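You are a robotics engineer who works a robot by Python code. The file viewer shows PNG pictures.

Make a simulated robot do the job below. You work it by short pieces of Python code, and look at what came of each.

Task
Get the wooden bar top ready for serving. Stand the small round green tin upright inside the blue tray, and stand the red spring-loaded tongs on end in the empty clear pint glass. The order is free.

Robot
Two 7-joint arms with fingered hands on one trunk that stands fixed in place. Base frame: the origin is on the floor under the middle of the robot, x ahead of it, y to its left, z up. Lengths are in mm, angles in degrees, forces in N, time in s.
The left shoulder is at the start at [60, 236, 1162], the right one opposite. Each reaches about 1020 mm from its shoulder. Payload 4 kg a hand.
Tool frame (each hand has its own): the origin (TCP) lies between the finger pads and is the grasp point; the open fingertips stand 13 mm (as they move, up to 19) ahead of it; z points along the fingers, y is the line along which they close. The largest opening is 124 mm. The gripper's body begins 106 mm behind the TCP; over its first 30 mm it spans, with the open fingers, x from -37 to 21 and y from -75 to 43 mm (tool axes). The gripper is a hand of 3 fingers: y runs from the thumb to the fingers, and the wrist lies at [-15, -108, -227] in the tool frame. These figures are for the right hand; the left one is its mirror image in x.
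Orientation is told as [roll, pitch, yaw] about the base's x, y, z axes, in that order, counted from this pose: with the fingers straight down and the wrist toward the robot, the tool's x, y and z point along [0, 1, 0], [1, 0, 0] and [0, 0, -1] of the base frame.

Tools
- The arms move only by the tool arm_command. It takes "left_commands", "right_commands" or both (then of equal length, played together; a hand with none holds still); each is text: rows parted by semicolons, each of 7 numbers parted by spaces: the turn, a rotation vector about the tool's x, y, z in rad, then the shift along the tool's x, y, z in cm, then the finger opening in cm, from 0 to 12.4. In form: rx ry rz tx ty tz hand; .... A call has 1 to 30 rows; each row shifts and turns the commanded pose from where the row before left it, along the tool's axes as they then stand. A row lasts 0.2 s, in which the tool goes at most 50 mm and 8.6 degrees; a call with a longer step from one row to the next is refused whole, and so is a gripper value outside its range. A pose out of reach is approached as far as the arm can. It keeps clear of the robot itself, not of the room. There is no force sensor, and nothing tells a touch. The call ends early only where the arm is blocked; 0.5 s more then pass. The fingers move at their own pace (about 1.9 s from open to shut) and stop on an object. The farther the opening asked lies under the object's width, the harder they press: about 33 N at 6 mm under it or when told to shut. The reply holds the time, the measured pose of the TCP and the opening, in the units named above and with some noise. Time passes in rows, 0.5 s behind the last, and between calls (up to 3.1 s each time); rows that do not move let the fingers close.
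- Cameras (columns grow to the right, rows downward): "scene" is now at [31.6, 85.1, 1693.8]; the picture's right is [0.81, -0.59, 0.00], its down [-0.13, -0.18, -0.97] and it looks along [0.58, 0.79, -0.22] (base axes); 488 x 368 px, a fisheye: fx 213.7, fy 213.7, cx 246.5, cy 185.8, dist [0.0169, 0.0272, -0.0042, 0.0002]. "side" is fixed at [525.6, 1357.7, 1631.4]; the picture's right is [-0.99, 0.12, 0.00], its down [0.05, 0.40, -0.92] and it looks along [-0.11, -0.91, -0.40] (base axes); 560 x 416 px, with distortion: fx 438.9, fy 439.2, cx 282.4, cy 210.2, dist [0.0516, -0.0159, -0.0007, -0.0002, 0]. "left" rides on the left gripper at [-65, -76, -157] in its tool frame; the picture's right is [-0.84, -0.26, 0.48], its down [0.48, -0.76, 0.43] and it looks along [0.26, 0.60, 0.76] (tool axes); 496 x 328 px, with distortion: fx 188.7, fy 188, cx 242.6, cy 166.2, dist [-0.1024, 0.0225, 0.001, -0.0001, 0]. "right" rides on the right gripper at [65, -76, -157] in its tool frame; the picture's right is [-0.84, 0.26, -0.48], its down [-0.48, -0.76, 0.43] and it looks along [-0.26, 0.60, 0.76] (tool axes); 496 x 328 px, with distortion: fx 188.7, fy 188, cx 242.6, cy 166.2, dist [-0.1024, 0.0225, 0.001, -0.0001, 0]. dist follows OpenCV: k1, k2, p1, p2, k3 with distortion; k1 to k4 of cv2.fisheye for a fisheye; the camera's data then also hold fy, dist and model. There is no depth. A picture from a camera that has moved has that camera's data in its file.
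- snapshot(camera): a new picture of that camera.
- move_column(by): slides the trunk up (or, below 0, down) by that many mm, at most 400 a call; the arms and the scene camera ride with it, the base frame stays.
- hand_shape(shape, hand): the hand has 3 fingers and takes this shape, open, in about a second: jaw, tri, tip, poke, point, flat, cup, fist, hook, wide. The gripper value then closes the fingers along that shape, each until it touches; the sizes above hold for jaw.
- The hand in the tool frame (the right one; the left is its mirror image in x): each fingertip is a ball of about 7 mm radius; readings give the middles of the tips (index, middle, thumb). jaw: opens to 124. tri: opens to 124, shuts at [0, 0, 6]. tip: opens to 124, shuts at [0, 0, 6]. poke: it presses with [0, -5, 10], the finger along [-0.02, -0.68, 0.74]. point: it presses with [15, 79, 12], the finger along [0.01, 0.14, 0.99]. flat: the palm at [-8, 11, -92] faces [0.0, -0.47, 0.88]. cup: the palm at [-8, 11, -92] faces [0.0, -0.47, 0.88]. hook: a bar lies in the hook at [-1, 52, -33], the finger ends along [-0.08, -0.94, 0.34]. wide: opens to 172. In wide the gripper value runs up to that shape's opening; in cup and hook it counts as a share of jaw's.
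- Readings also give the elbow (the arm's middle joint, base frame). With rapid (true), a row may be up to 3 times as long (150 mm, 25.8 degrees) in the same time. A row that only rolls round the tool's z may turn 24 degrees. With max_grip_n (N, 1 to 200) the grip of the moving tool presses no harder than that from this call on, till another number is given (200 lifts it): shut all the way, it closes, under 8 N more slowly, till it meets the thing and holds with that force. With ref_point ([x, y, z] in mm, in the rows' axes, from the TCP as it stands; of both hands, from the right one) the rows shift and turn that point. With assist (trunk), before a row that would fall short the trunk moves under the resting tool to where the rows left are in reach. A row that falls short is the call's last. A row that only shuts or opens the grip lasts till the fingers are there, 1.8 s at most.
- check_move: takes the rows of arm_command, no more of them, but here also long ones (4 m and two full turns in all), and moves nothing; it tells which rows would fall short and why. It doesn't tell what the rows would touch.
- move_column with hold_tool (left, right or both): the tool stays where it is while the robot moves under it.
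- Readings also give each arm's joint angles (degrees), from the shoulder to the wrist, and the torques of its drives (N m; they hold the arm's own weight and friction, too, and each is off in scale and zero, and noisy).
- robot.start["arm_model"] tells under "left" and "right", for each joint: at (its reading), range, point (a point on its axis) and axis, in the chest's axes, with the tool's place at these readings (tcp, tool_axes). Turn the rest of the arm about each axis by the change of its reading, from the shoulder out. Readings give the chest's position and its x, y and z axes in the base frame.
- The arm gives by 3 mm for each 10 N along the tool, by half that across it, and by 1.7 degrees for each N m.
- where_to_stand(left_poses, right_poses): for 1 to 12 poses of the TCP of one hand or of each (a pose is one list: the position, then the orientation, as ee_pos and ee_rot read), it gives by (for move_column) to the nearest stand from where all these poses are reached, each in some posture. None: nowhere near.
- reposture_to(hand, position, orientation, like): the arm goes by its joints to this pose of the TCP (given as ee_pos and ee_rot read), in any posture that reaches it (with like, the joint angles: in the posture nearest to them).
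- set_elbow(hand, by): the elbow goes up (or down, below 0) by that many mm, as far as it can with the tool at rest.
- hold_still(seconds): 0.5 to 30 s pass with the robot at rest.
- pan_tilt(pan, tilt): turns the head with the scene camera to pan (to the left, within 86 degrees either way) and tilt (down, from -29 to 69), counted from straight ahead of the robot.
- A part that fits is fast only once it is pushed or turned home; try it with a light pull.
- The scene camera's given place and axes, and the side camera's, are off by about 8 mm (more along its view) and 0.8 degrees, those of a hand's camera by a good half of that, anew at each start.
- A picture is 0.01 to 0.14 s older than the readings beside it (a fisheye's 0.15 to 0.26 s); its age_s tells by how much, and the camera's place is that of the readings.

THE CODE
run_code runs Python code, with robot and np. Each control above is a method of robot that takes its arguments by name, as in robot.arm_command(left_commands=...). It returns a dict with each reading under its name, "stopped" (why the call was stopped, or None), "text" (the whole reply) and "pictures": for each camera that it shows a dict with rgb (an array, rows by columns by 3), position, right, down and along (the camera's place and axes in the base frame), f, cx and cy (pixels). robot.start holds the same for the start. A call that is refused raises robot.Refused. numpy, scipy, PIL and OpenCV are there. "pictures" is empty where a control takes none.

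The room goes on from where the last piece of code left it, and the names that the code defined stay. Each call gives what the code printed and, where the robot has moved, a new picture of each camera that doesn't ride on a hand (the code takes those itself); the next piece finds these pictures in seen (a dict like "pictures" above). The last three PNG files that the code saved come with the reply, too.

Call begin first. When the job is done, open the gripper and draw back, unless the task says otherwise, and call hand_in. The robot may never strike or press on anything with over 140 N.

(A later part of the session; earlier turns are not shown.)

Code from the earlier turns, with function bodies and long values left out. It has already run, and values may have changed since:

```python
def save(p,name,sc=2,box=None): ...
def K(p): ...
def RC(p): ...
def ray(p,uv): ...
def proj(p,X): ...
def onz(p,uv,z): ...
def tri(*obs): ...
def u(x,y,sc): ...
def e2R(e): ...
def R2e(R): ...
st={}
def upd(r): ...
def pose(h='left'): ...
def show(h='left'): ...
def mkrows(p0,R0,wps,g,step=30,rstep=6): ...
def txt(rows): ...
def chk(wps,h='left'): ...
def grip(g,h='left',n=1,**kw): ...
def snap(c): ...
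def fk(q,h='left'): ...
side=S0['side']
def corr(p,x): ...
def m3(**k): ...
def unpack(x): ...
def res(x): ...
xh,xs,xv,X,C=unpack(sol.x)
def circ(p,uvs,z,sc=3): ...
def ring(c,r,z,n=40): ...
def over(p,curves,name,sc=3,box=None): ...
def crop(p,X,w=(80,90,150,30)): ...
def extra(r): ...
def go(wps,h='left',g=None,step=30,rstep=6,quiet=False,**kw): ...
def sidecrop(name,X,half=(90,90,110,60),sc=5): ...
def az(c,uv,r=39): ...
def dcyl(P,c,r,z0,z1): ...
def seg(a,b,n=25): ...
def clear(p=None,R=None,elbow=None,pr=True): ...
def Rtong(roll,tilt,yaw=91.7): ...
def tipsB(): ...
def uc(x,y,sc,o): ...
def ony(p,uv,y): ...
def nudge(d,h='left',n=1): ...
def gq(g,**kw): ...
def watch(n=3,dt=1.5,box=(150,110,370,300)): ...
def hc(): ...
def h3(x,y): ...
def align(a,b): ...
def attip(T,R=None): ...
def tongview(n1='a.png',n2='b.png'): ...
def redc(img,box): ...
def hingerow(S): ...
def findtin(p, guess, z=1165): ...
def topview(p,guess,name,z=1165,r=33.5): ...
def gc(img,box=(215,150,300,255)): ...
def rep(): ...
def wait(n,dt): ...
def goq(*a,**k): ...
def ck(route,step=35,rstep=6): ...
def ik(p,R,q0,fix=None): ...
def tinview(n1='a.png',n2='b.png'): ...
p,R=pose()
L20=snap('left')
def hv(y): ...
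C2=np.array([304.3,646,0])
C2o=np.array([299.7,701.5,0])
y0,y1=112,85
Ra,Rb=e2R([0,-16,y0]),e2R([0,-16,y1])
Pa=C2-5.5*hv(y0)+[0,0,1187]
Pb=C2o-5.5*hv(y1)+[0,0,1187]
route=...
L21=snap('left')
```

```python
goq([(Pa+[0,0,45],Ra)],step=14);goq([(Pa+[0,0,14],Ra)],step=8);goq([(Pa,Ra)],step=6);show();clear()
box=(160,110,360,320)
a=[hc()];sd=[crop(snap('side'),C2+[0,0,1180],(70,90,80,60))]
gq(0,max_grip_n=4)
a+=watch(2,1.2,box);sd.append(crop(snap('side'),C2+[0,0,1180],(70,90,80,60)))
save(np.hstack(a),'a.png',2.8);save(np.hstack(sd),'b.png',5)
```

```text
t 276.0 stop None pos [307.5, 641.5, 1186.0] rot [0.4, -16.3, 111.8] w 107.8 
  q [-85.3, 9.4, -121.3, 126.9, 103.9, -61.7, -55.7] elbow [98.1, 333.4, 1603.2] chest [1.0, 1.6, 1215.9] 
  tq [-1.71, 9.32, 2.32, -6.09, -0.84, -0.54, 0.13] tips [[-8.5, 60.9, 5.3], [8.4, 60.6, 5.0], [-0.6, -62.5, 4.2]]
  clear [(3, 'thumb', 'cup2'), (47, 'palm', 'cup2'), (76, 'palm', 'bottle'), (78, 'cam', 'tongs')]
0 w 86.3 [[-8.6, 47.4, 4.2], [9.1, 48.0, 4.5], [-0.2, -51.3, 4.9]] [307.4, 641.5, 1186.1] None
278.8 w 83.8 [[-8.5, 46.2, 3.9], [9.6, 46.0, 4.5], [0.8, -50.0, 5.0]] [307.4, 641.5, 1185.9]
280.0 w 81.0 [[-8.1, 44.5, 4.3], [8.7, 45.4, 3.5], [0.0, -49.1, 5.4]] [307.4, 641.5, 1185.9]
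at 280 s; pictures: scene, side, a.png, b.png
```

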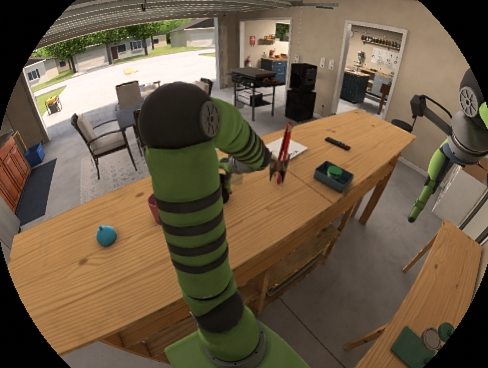

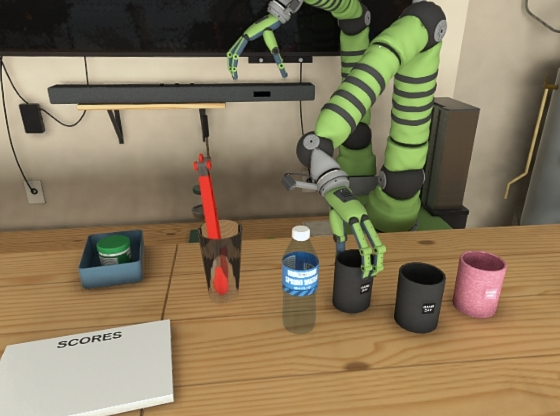

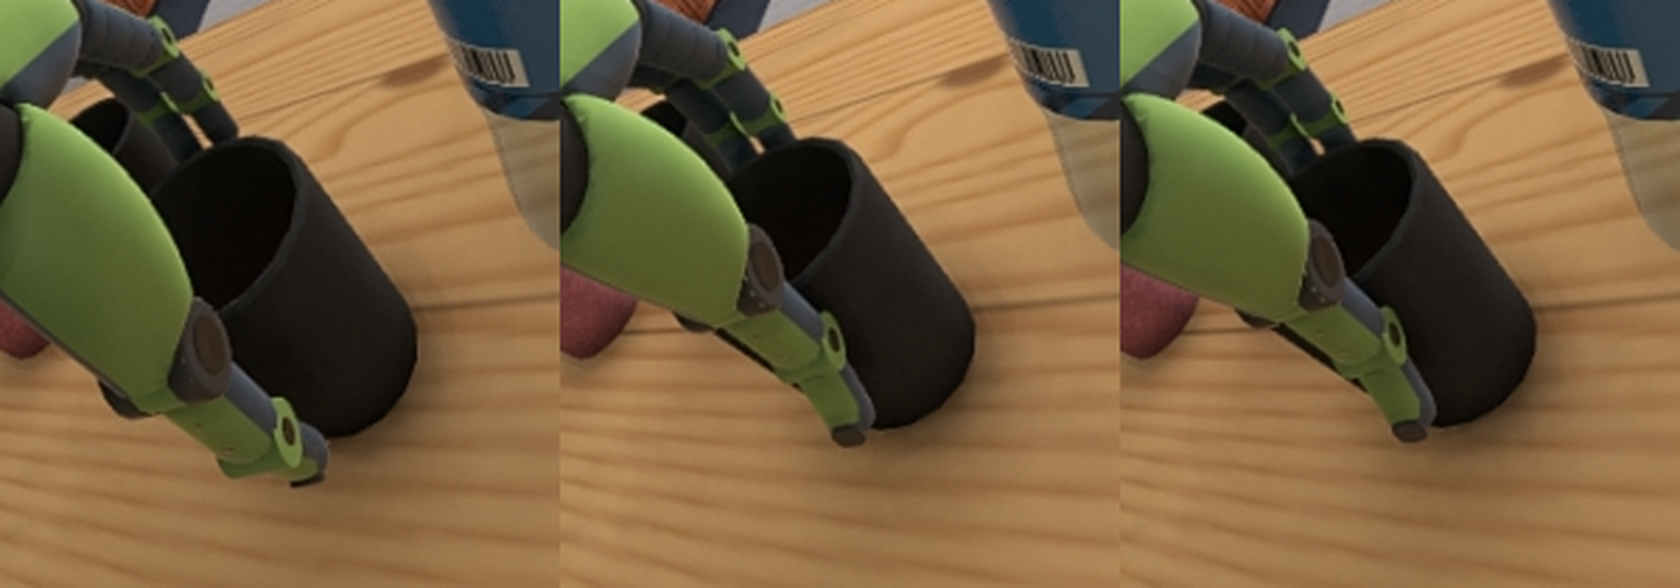

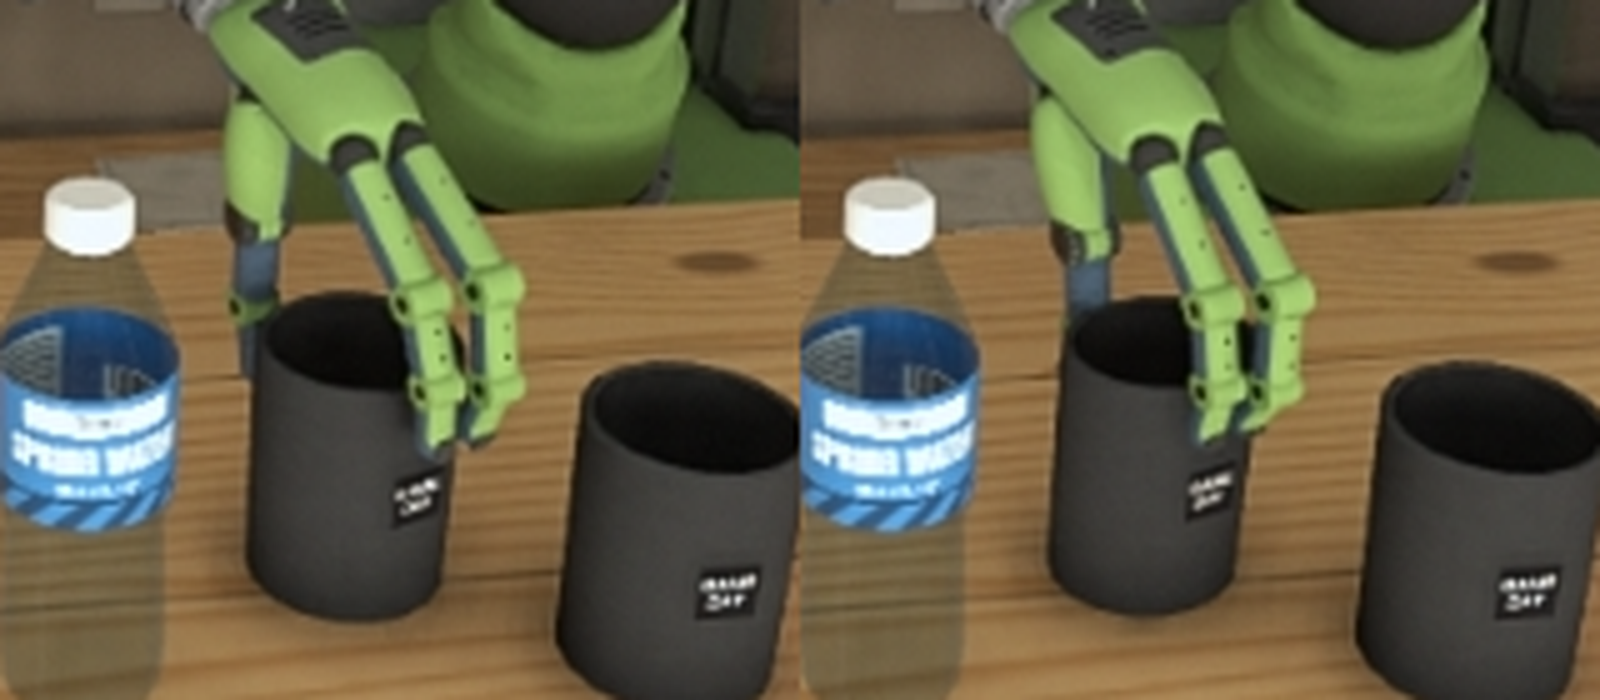

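```python
p,R=pose();z0=p[2]
nudge([0,0,3])
goq([(Pb+[0,0,z0+3-Pb[2]],Rb)],step=6,rstep=2.5);show()
a=[hc()];sd=[crop(snap('side'),C2+[0,0,1180],(70,90,80,70))]
nudge([0,0,z0-0.5-st['left_ee_pos'][2]]);print(st['left_grip_width'],st['left_fingertips'],st['left_joint torques'])
a.append(hc());sd.append(crop(snap('side'),C2+[0,0,1180],(70,90,80,70)))
save(np.hstack(a),'a.png',2.8);save(np.hstack(sd),'b.png',5)
```

```text
nudge -> [305.3, 639.7, 1189.8] [0.4, -16.3, 111.8] None
t 283.4 stop None pos [298.8, 697.8, 1188.7] rot [0.2, -16.0, 85.2] w 73.0 
  q [-72.5, 19.2, -130.1, 129.9, 82.7, -20.3, -60.9] elbow [120.7, 276.8, 1609.2] chest [1.0, 1.5, 1216.0] 
  tq [-1.58, 7.53, 0.07, -6.85, -0.33, -0.36, 0.13] tips [[-8.0, 40.7, 5.2], [9.8, 41.3, 5.1], [0.2, -45.1, 6.0]]
nudge -> [300.7, 697.6, 1187.4] [-0.1, -16.3, 85.2] None
72.6 [[-8.0, 40.7, 5.2], [9.8, 41.3, 5.1], [0.2, -45.1, 6.0]] [-0.82, 4.93, 0.12, -5.68, -0.27, -0.51, 0.04]
at 284 s; pictures: scene, side, a.png, b.png
```

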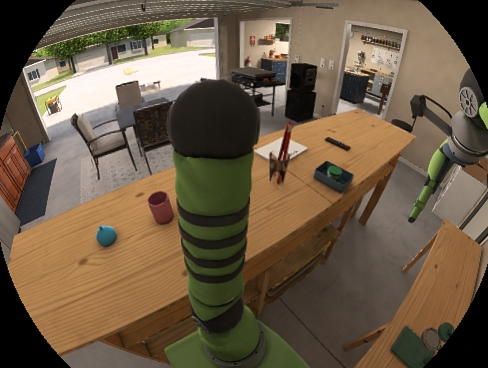

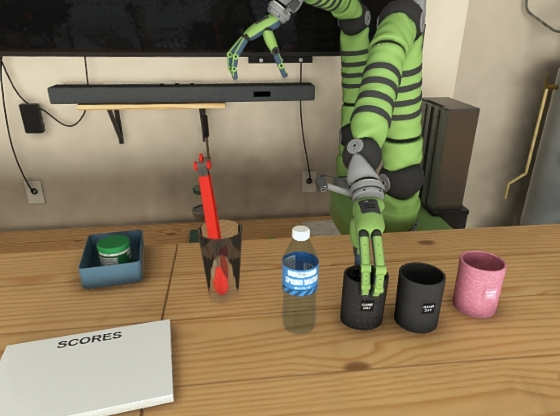

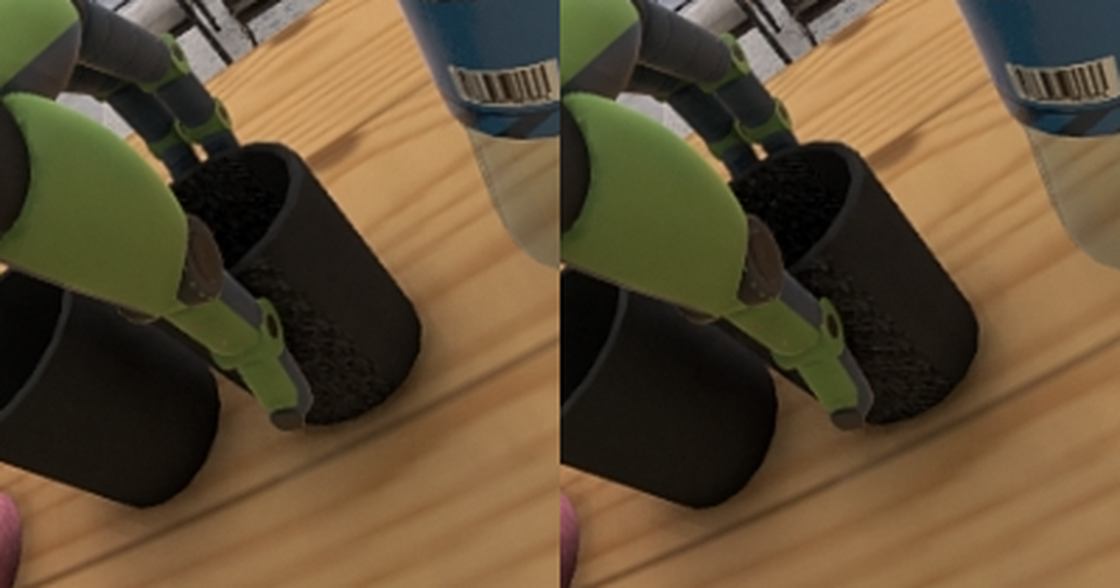

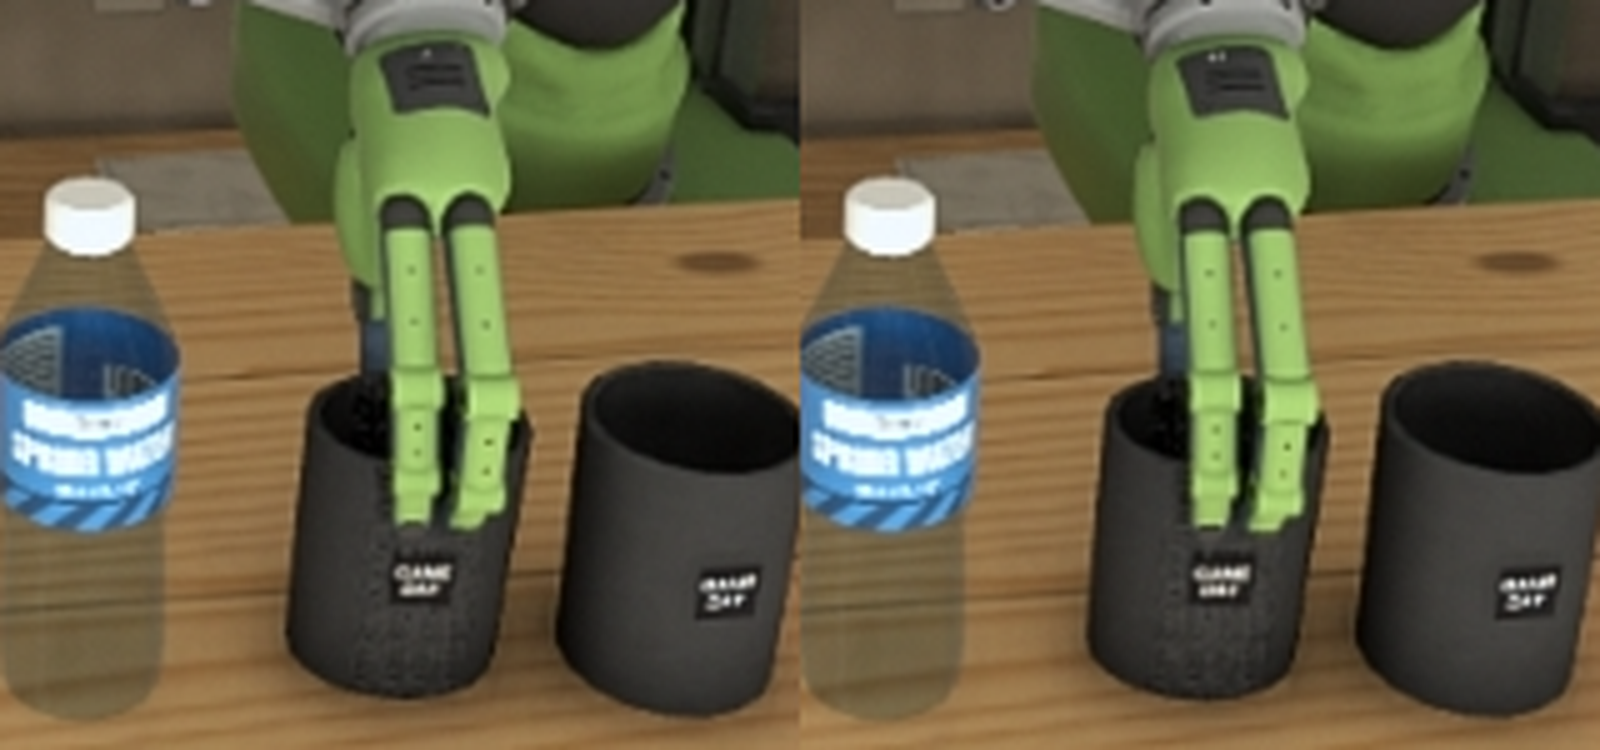

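```python
a=[];sd=[]
for g in (88,108):
    gq(g);upd(robot.hold_still(seconds=0.6));a.append(hc());sd.append(crop(snap('side'),C2+[0,0,1180],(70,90,80,70)))
save(np.hstack(a),'a.png',2.8);save(np.hstack(sd),'b.png',5)
```

```text
88 w 87.8 [[-10.2, 50.9, 5.0], [9.3, 50.8, 4.8], [0.0, -53.2, 3.6]] [299.8, 698.0, 1185.7] None
108 w 106.7 [[-8.1, 61.7, 4.7], [9.3, 62.4, 5.0], [-0.5, -60.7, 4.3]] [299.9, 698.0, 1185.8] None
at 288 s; pictures: scene, side, a.png, b.png
```

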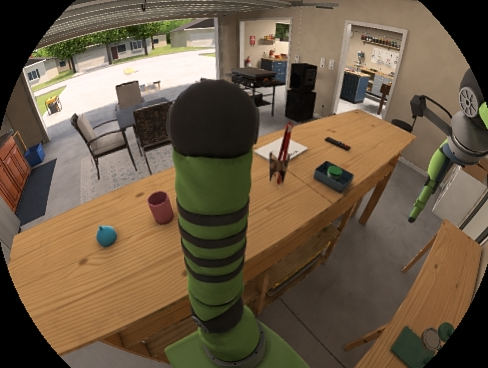

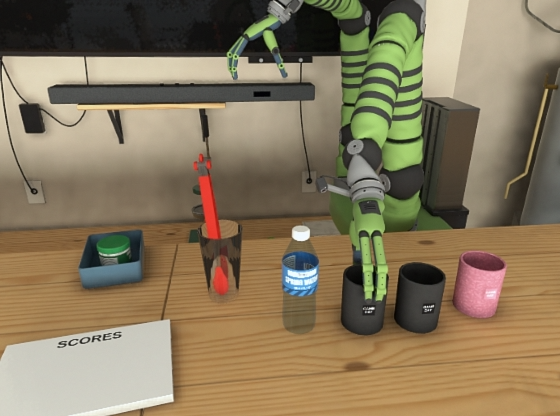

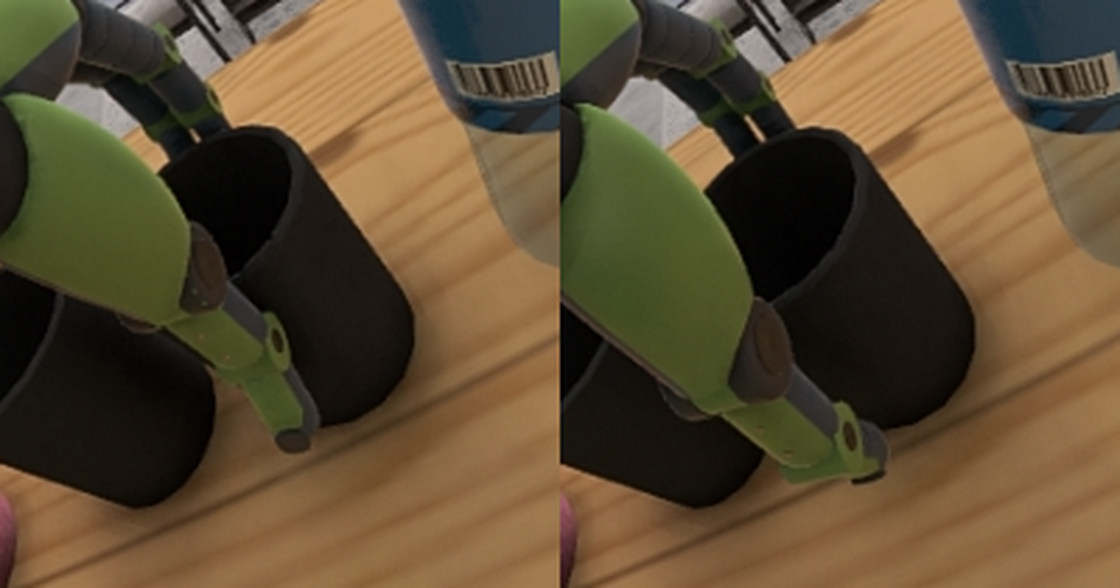

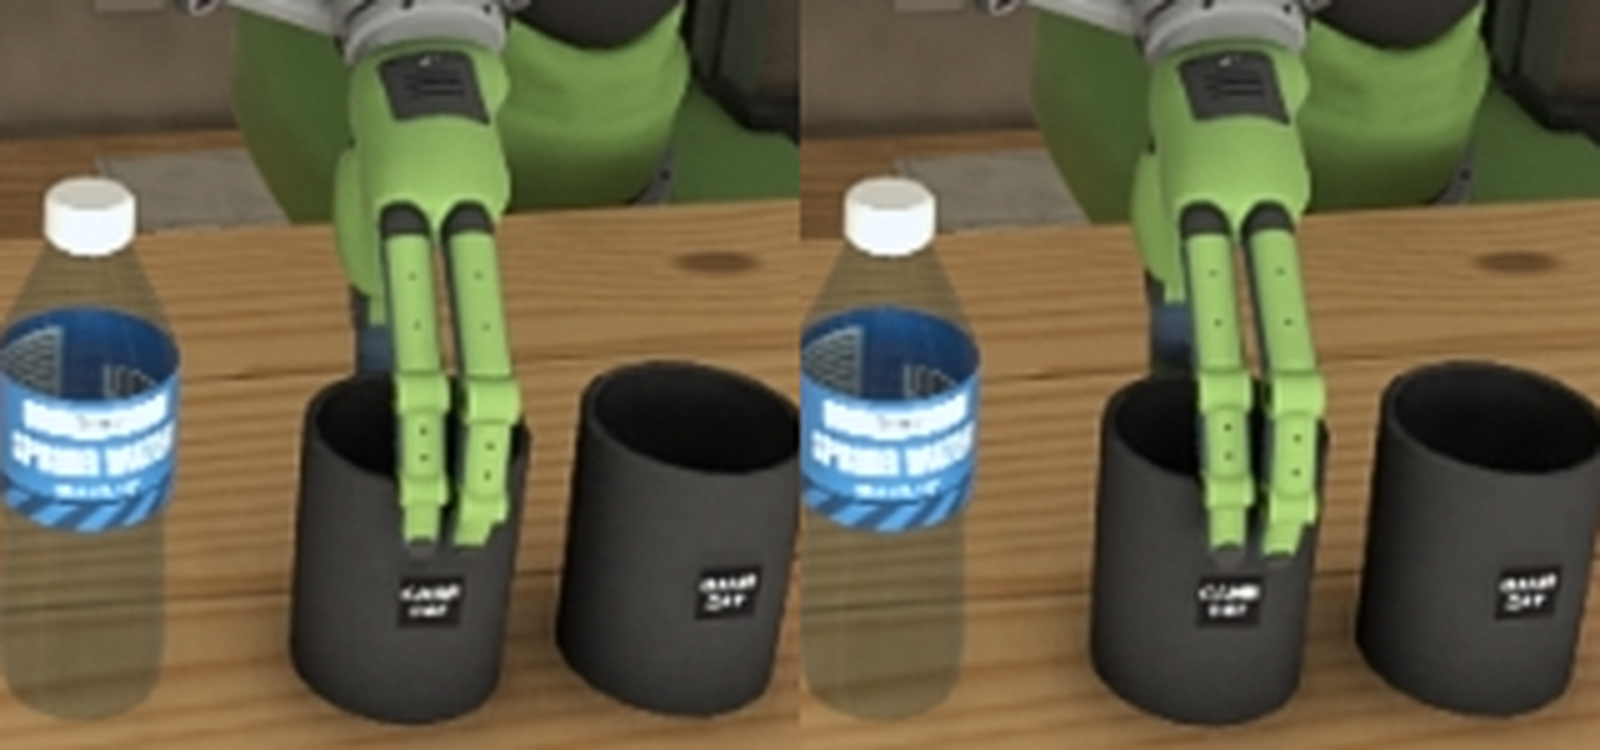

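```python
p,R=pose()
route=[(p+[0,2,60],R),(p+[0,0,120],e2R([0,-16,98])),([290,560,1400],e2R([0,-10,100]))]
ck(route)
goq(route[:1],step=8);clear()
goq(route[1:],step=18,rstep=3);clear();gq(124,max_grip_n=200);show()
upd(robot.hold_still(seconds=3))
S22=snap('side');L22=snap('left')
save(np.vstack([side['rgb'][140:416],S22['rgb'][140:416]]),'a.png',3);save(L22,'b.png',3)
```

```text
10 every row is in reach
  clear [(57, 'thumb', 'cup2'), (85, 'palm', 'bottle'), (85, 'thumb', 'cup1'), (88, 'thumb', 'bottle')]
  clear [(202, 'cam', 'tongs'), (219, 'thumb', 'tongs'), (226, 'palm', 'tongs'), (231, 'thumb', 'bottle')]
124 w 123.9 [[-7.7, 69.4, 4.9], [8.5, 69.0, 4.5], [-0.7, -70.4, 2.7]] [288.9, 560.0, 1399.1] None
t 294.6 stop None pos [288.9, 560.0, 1399.1] rot [-0.1, -9.9, 99.5] w 123.9 
  q [-102.2, 37.8, -145.6, 113.5, 144.0, -59.4, -112.5] elbow [33.4, 146.7, 1605.1] chest [1.0, 0.4, 1216.8] 
  tq [-1.06, 2.43, -0.07, -8.27, -0.73, 0.44, 0.09] tips [[-7.7, 69.4, 4.9], [8.5, 69.0, 4.5], [-0.7, -70.4, 2.7]]
at 298 s; pictures: scene, side, a.png, b.png
```

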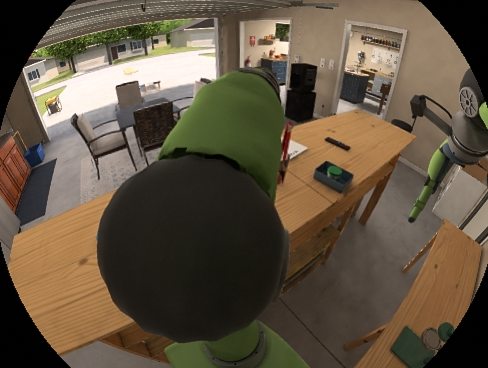

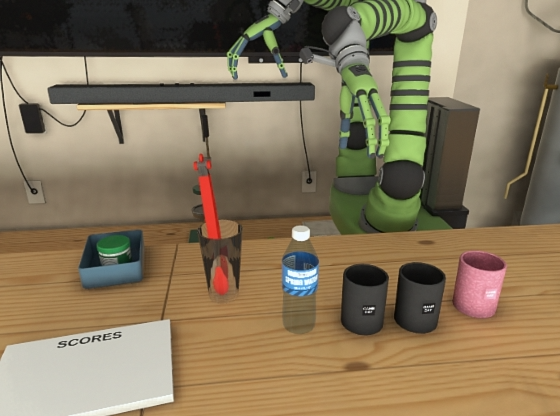

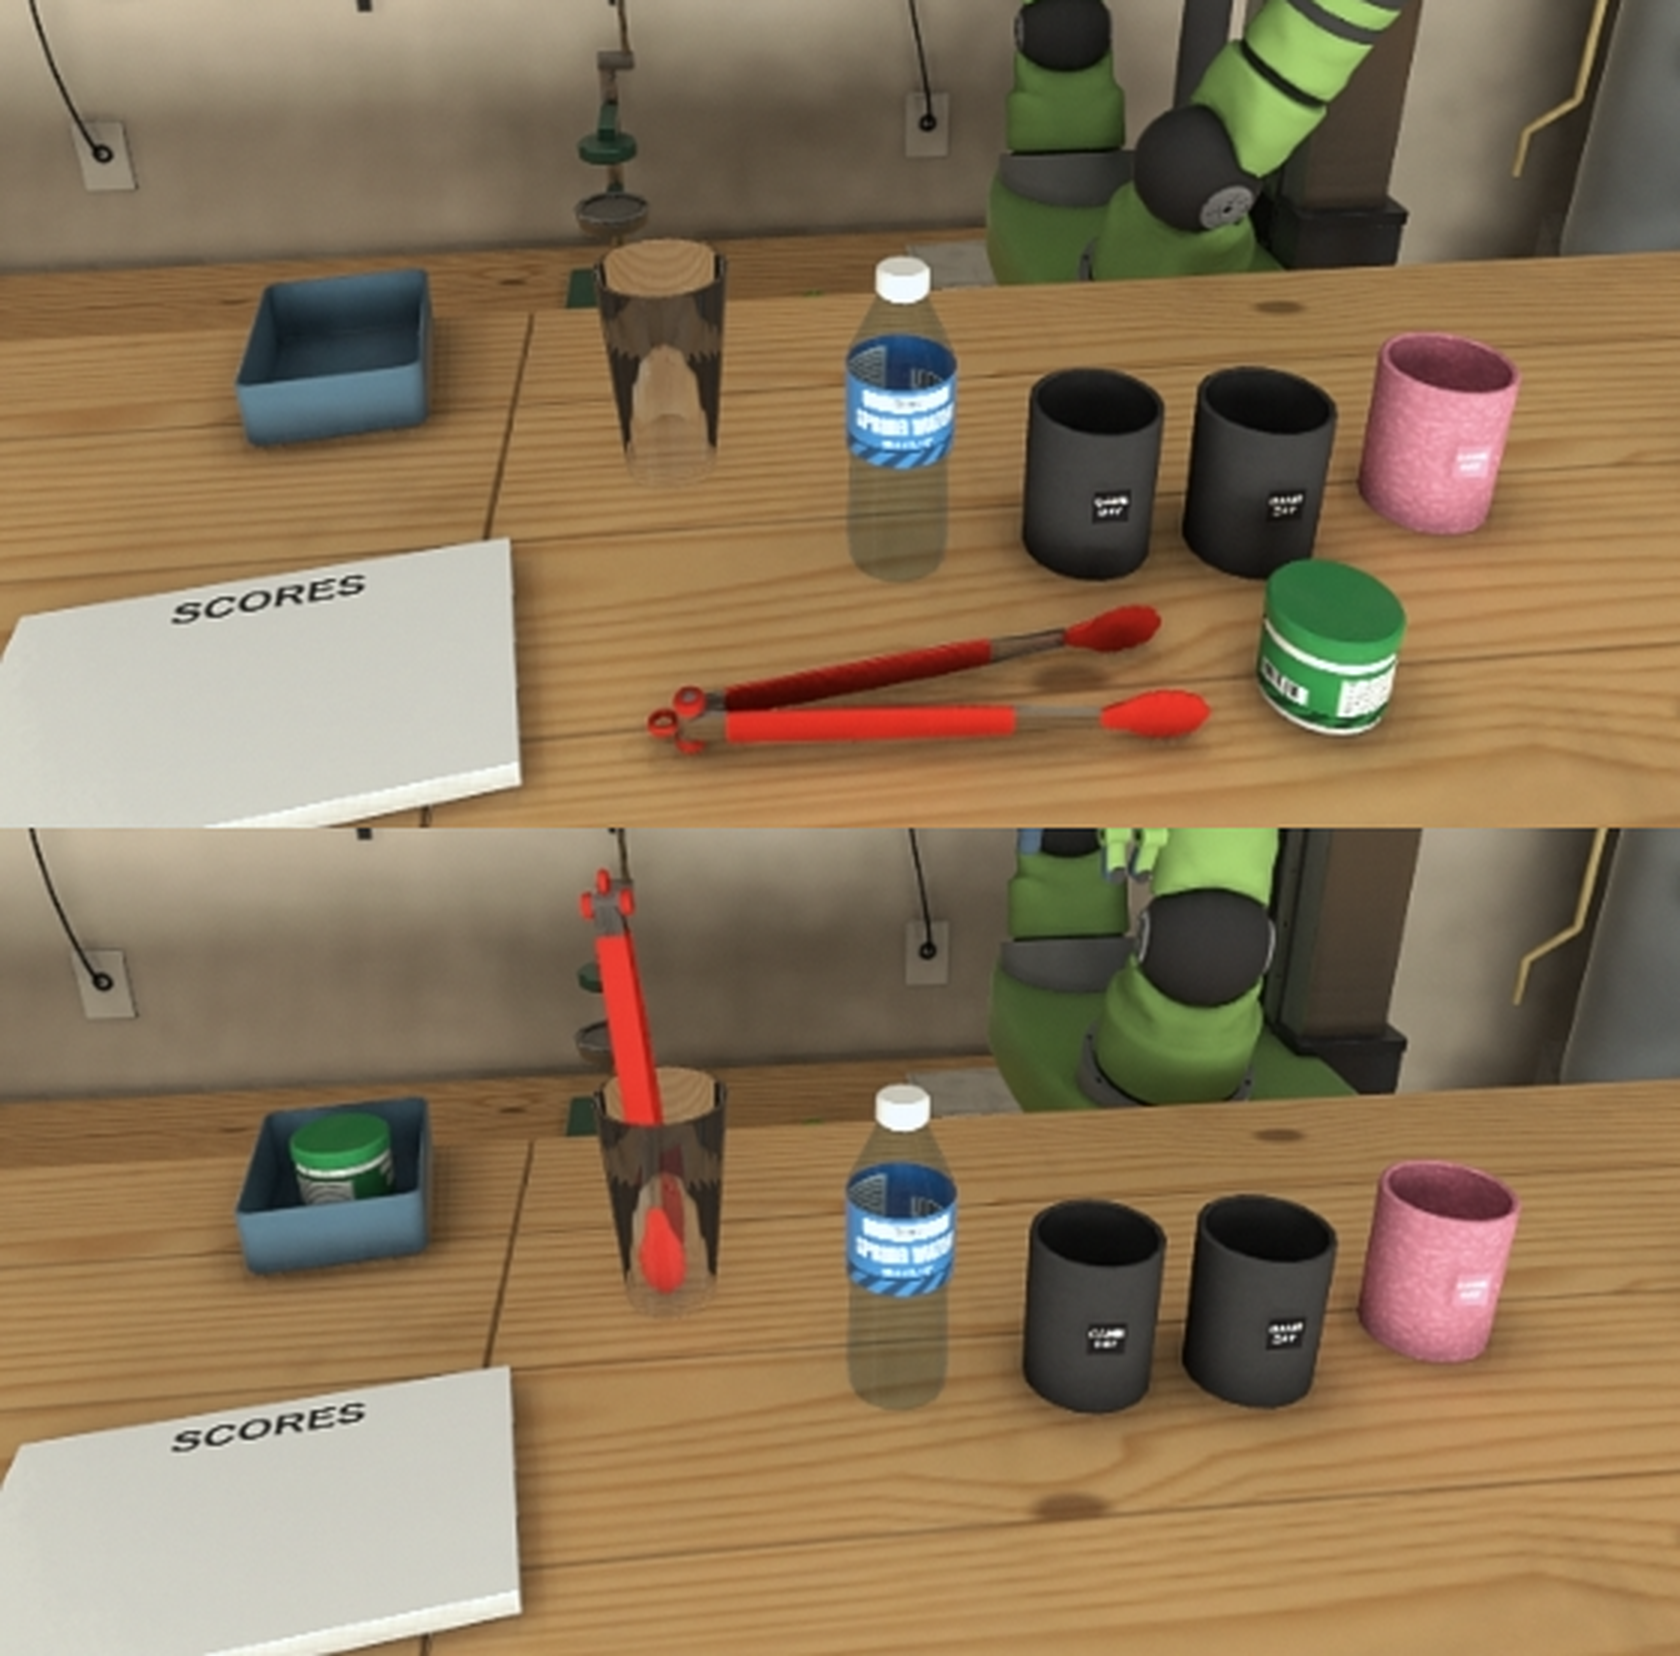

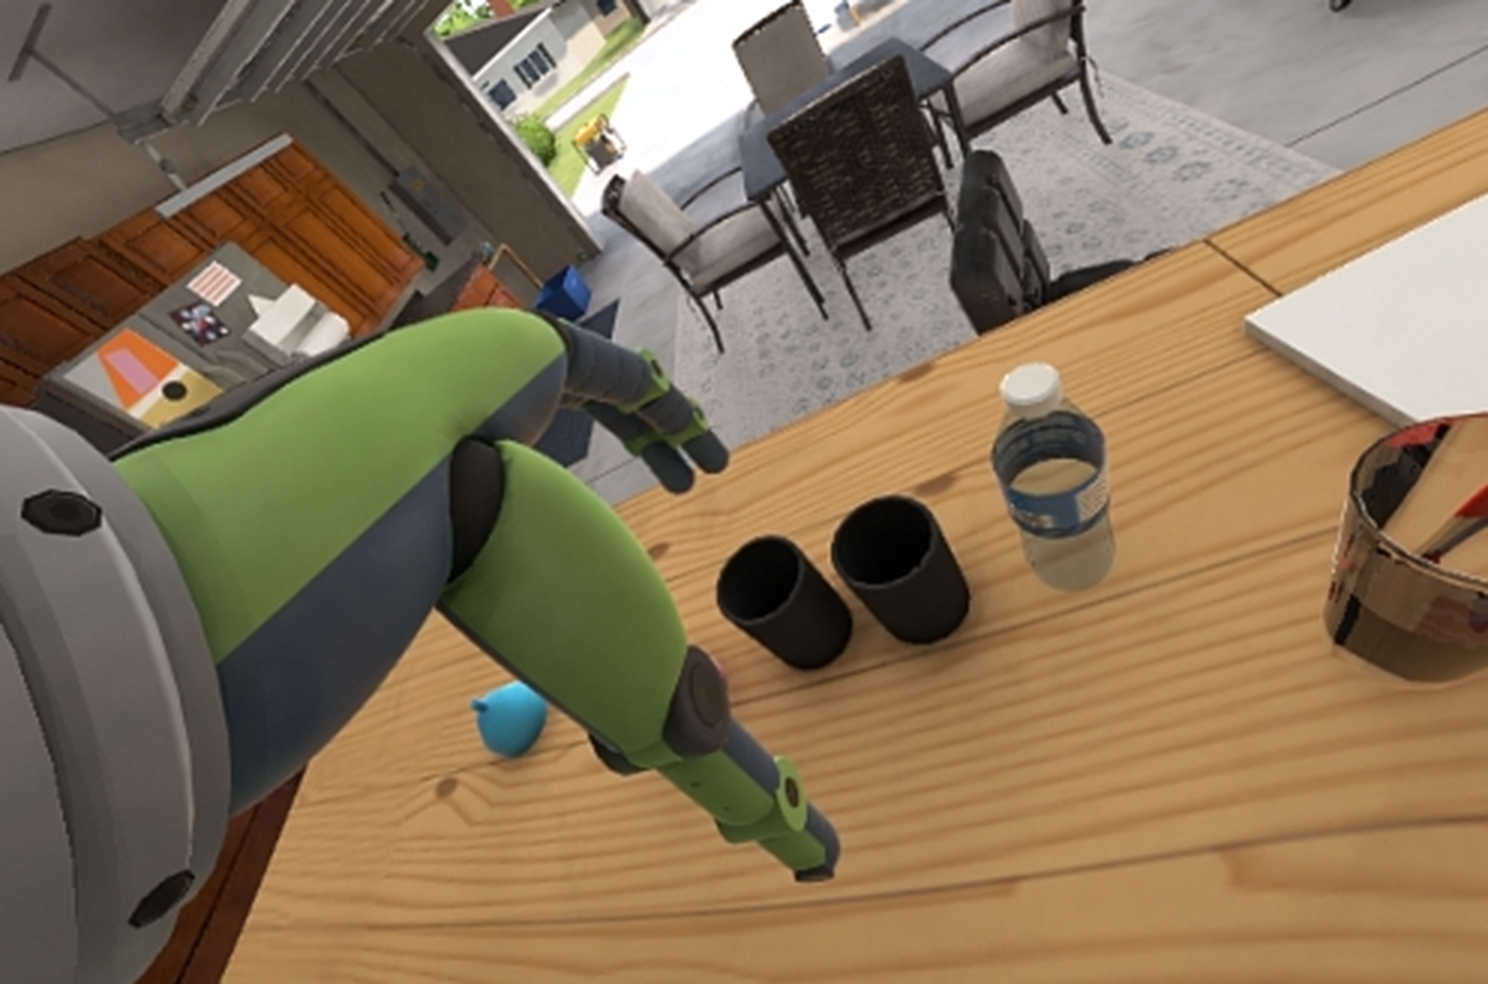

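Request:
hand_in()

```text
Handed in.
```

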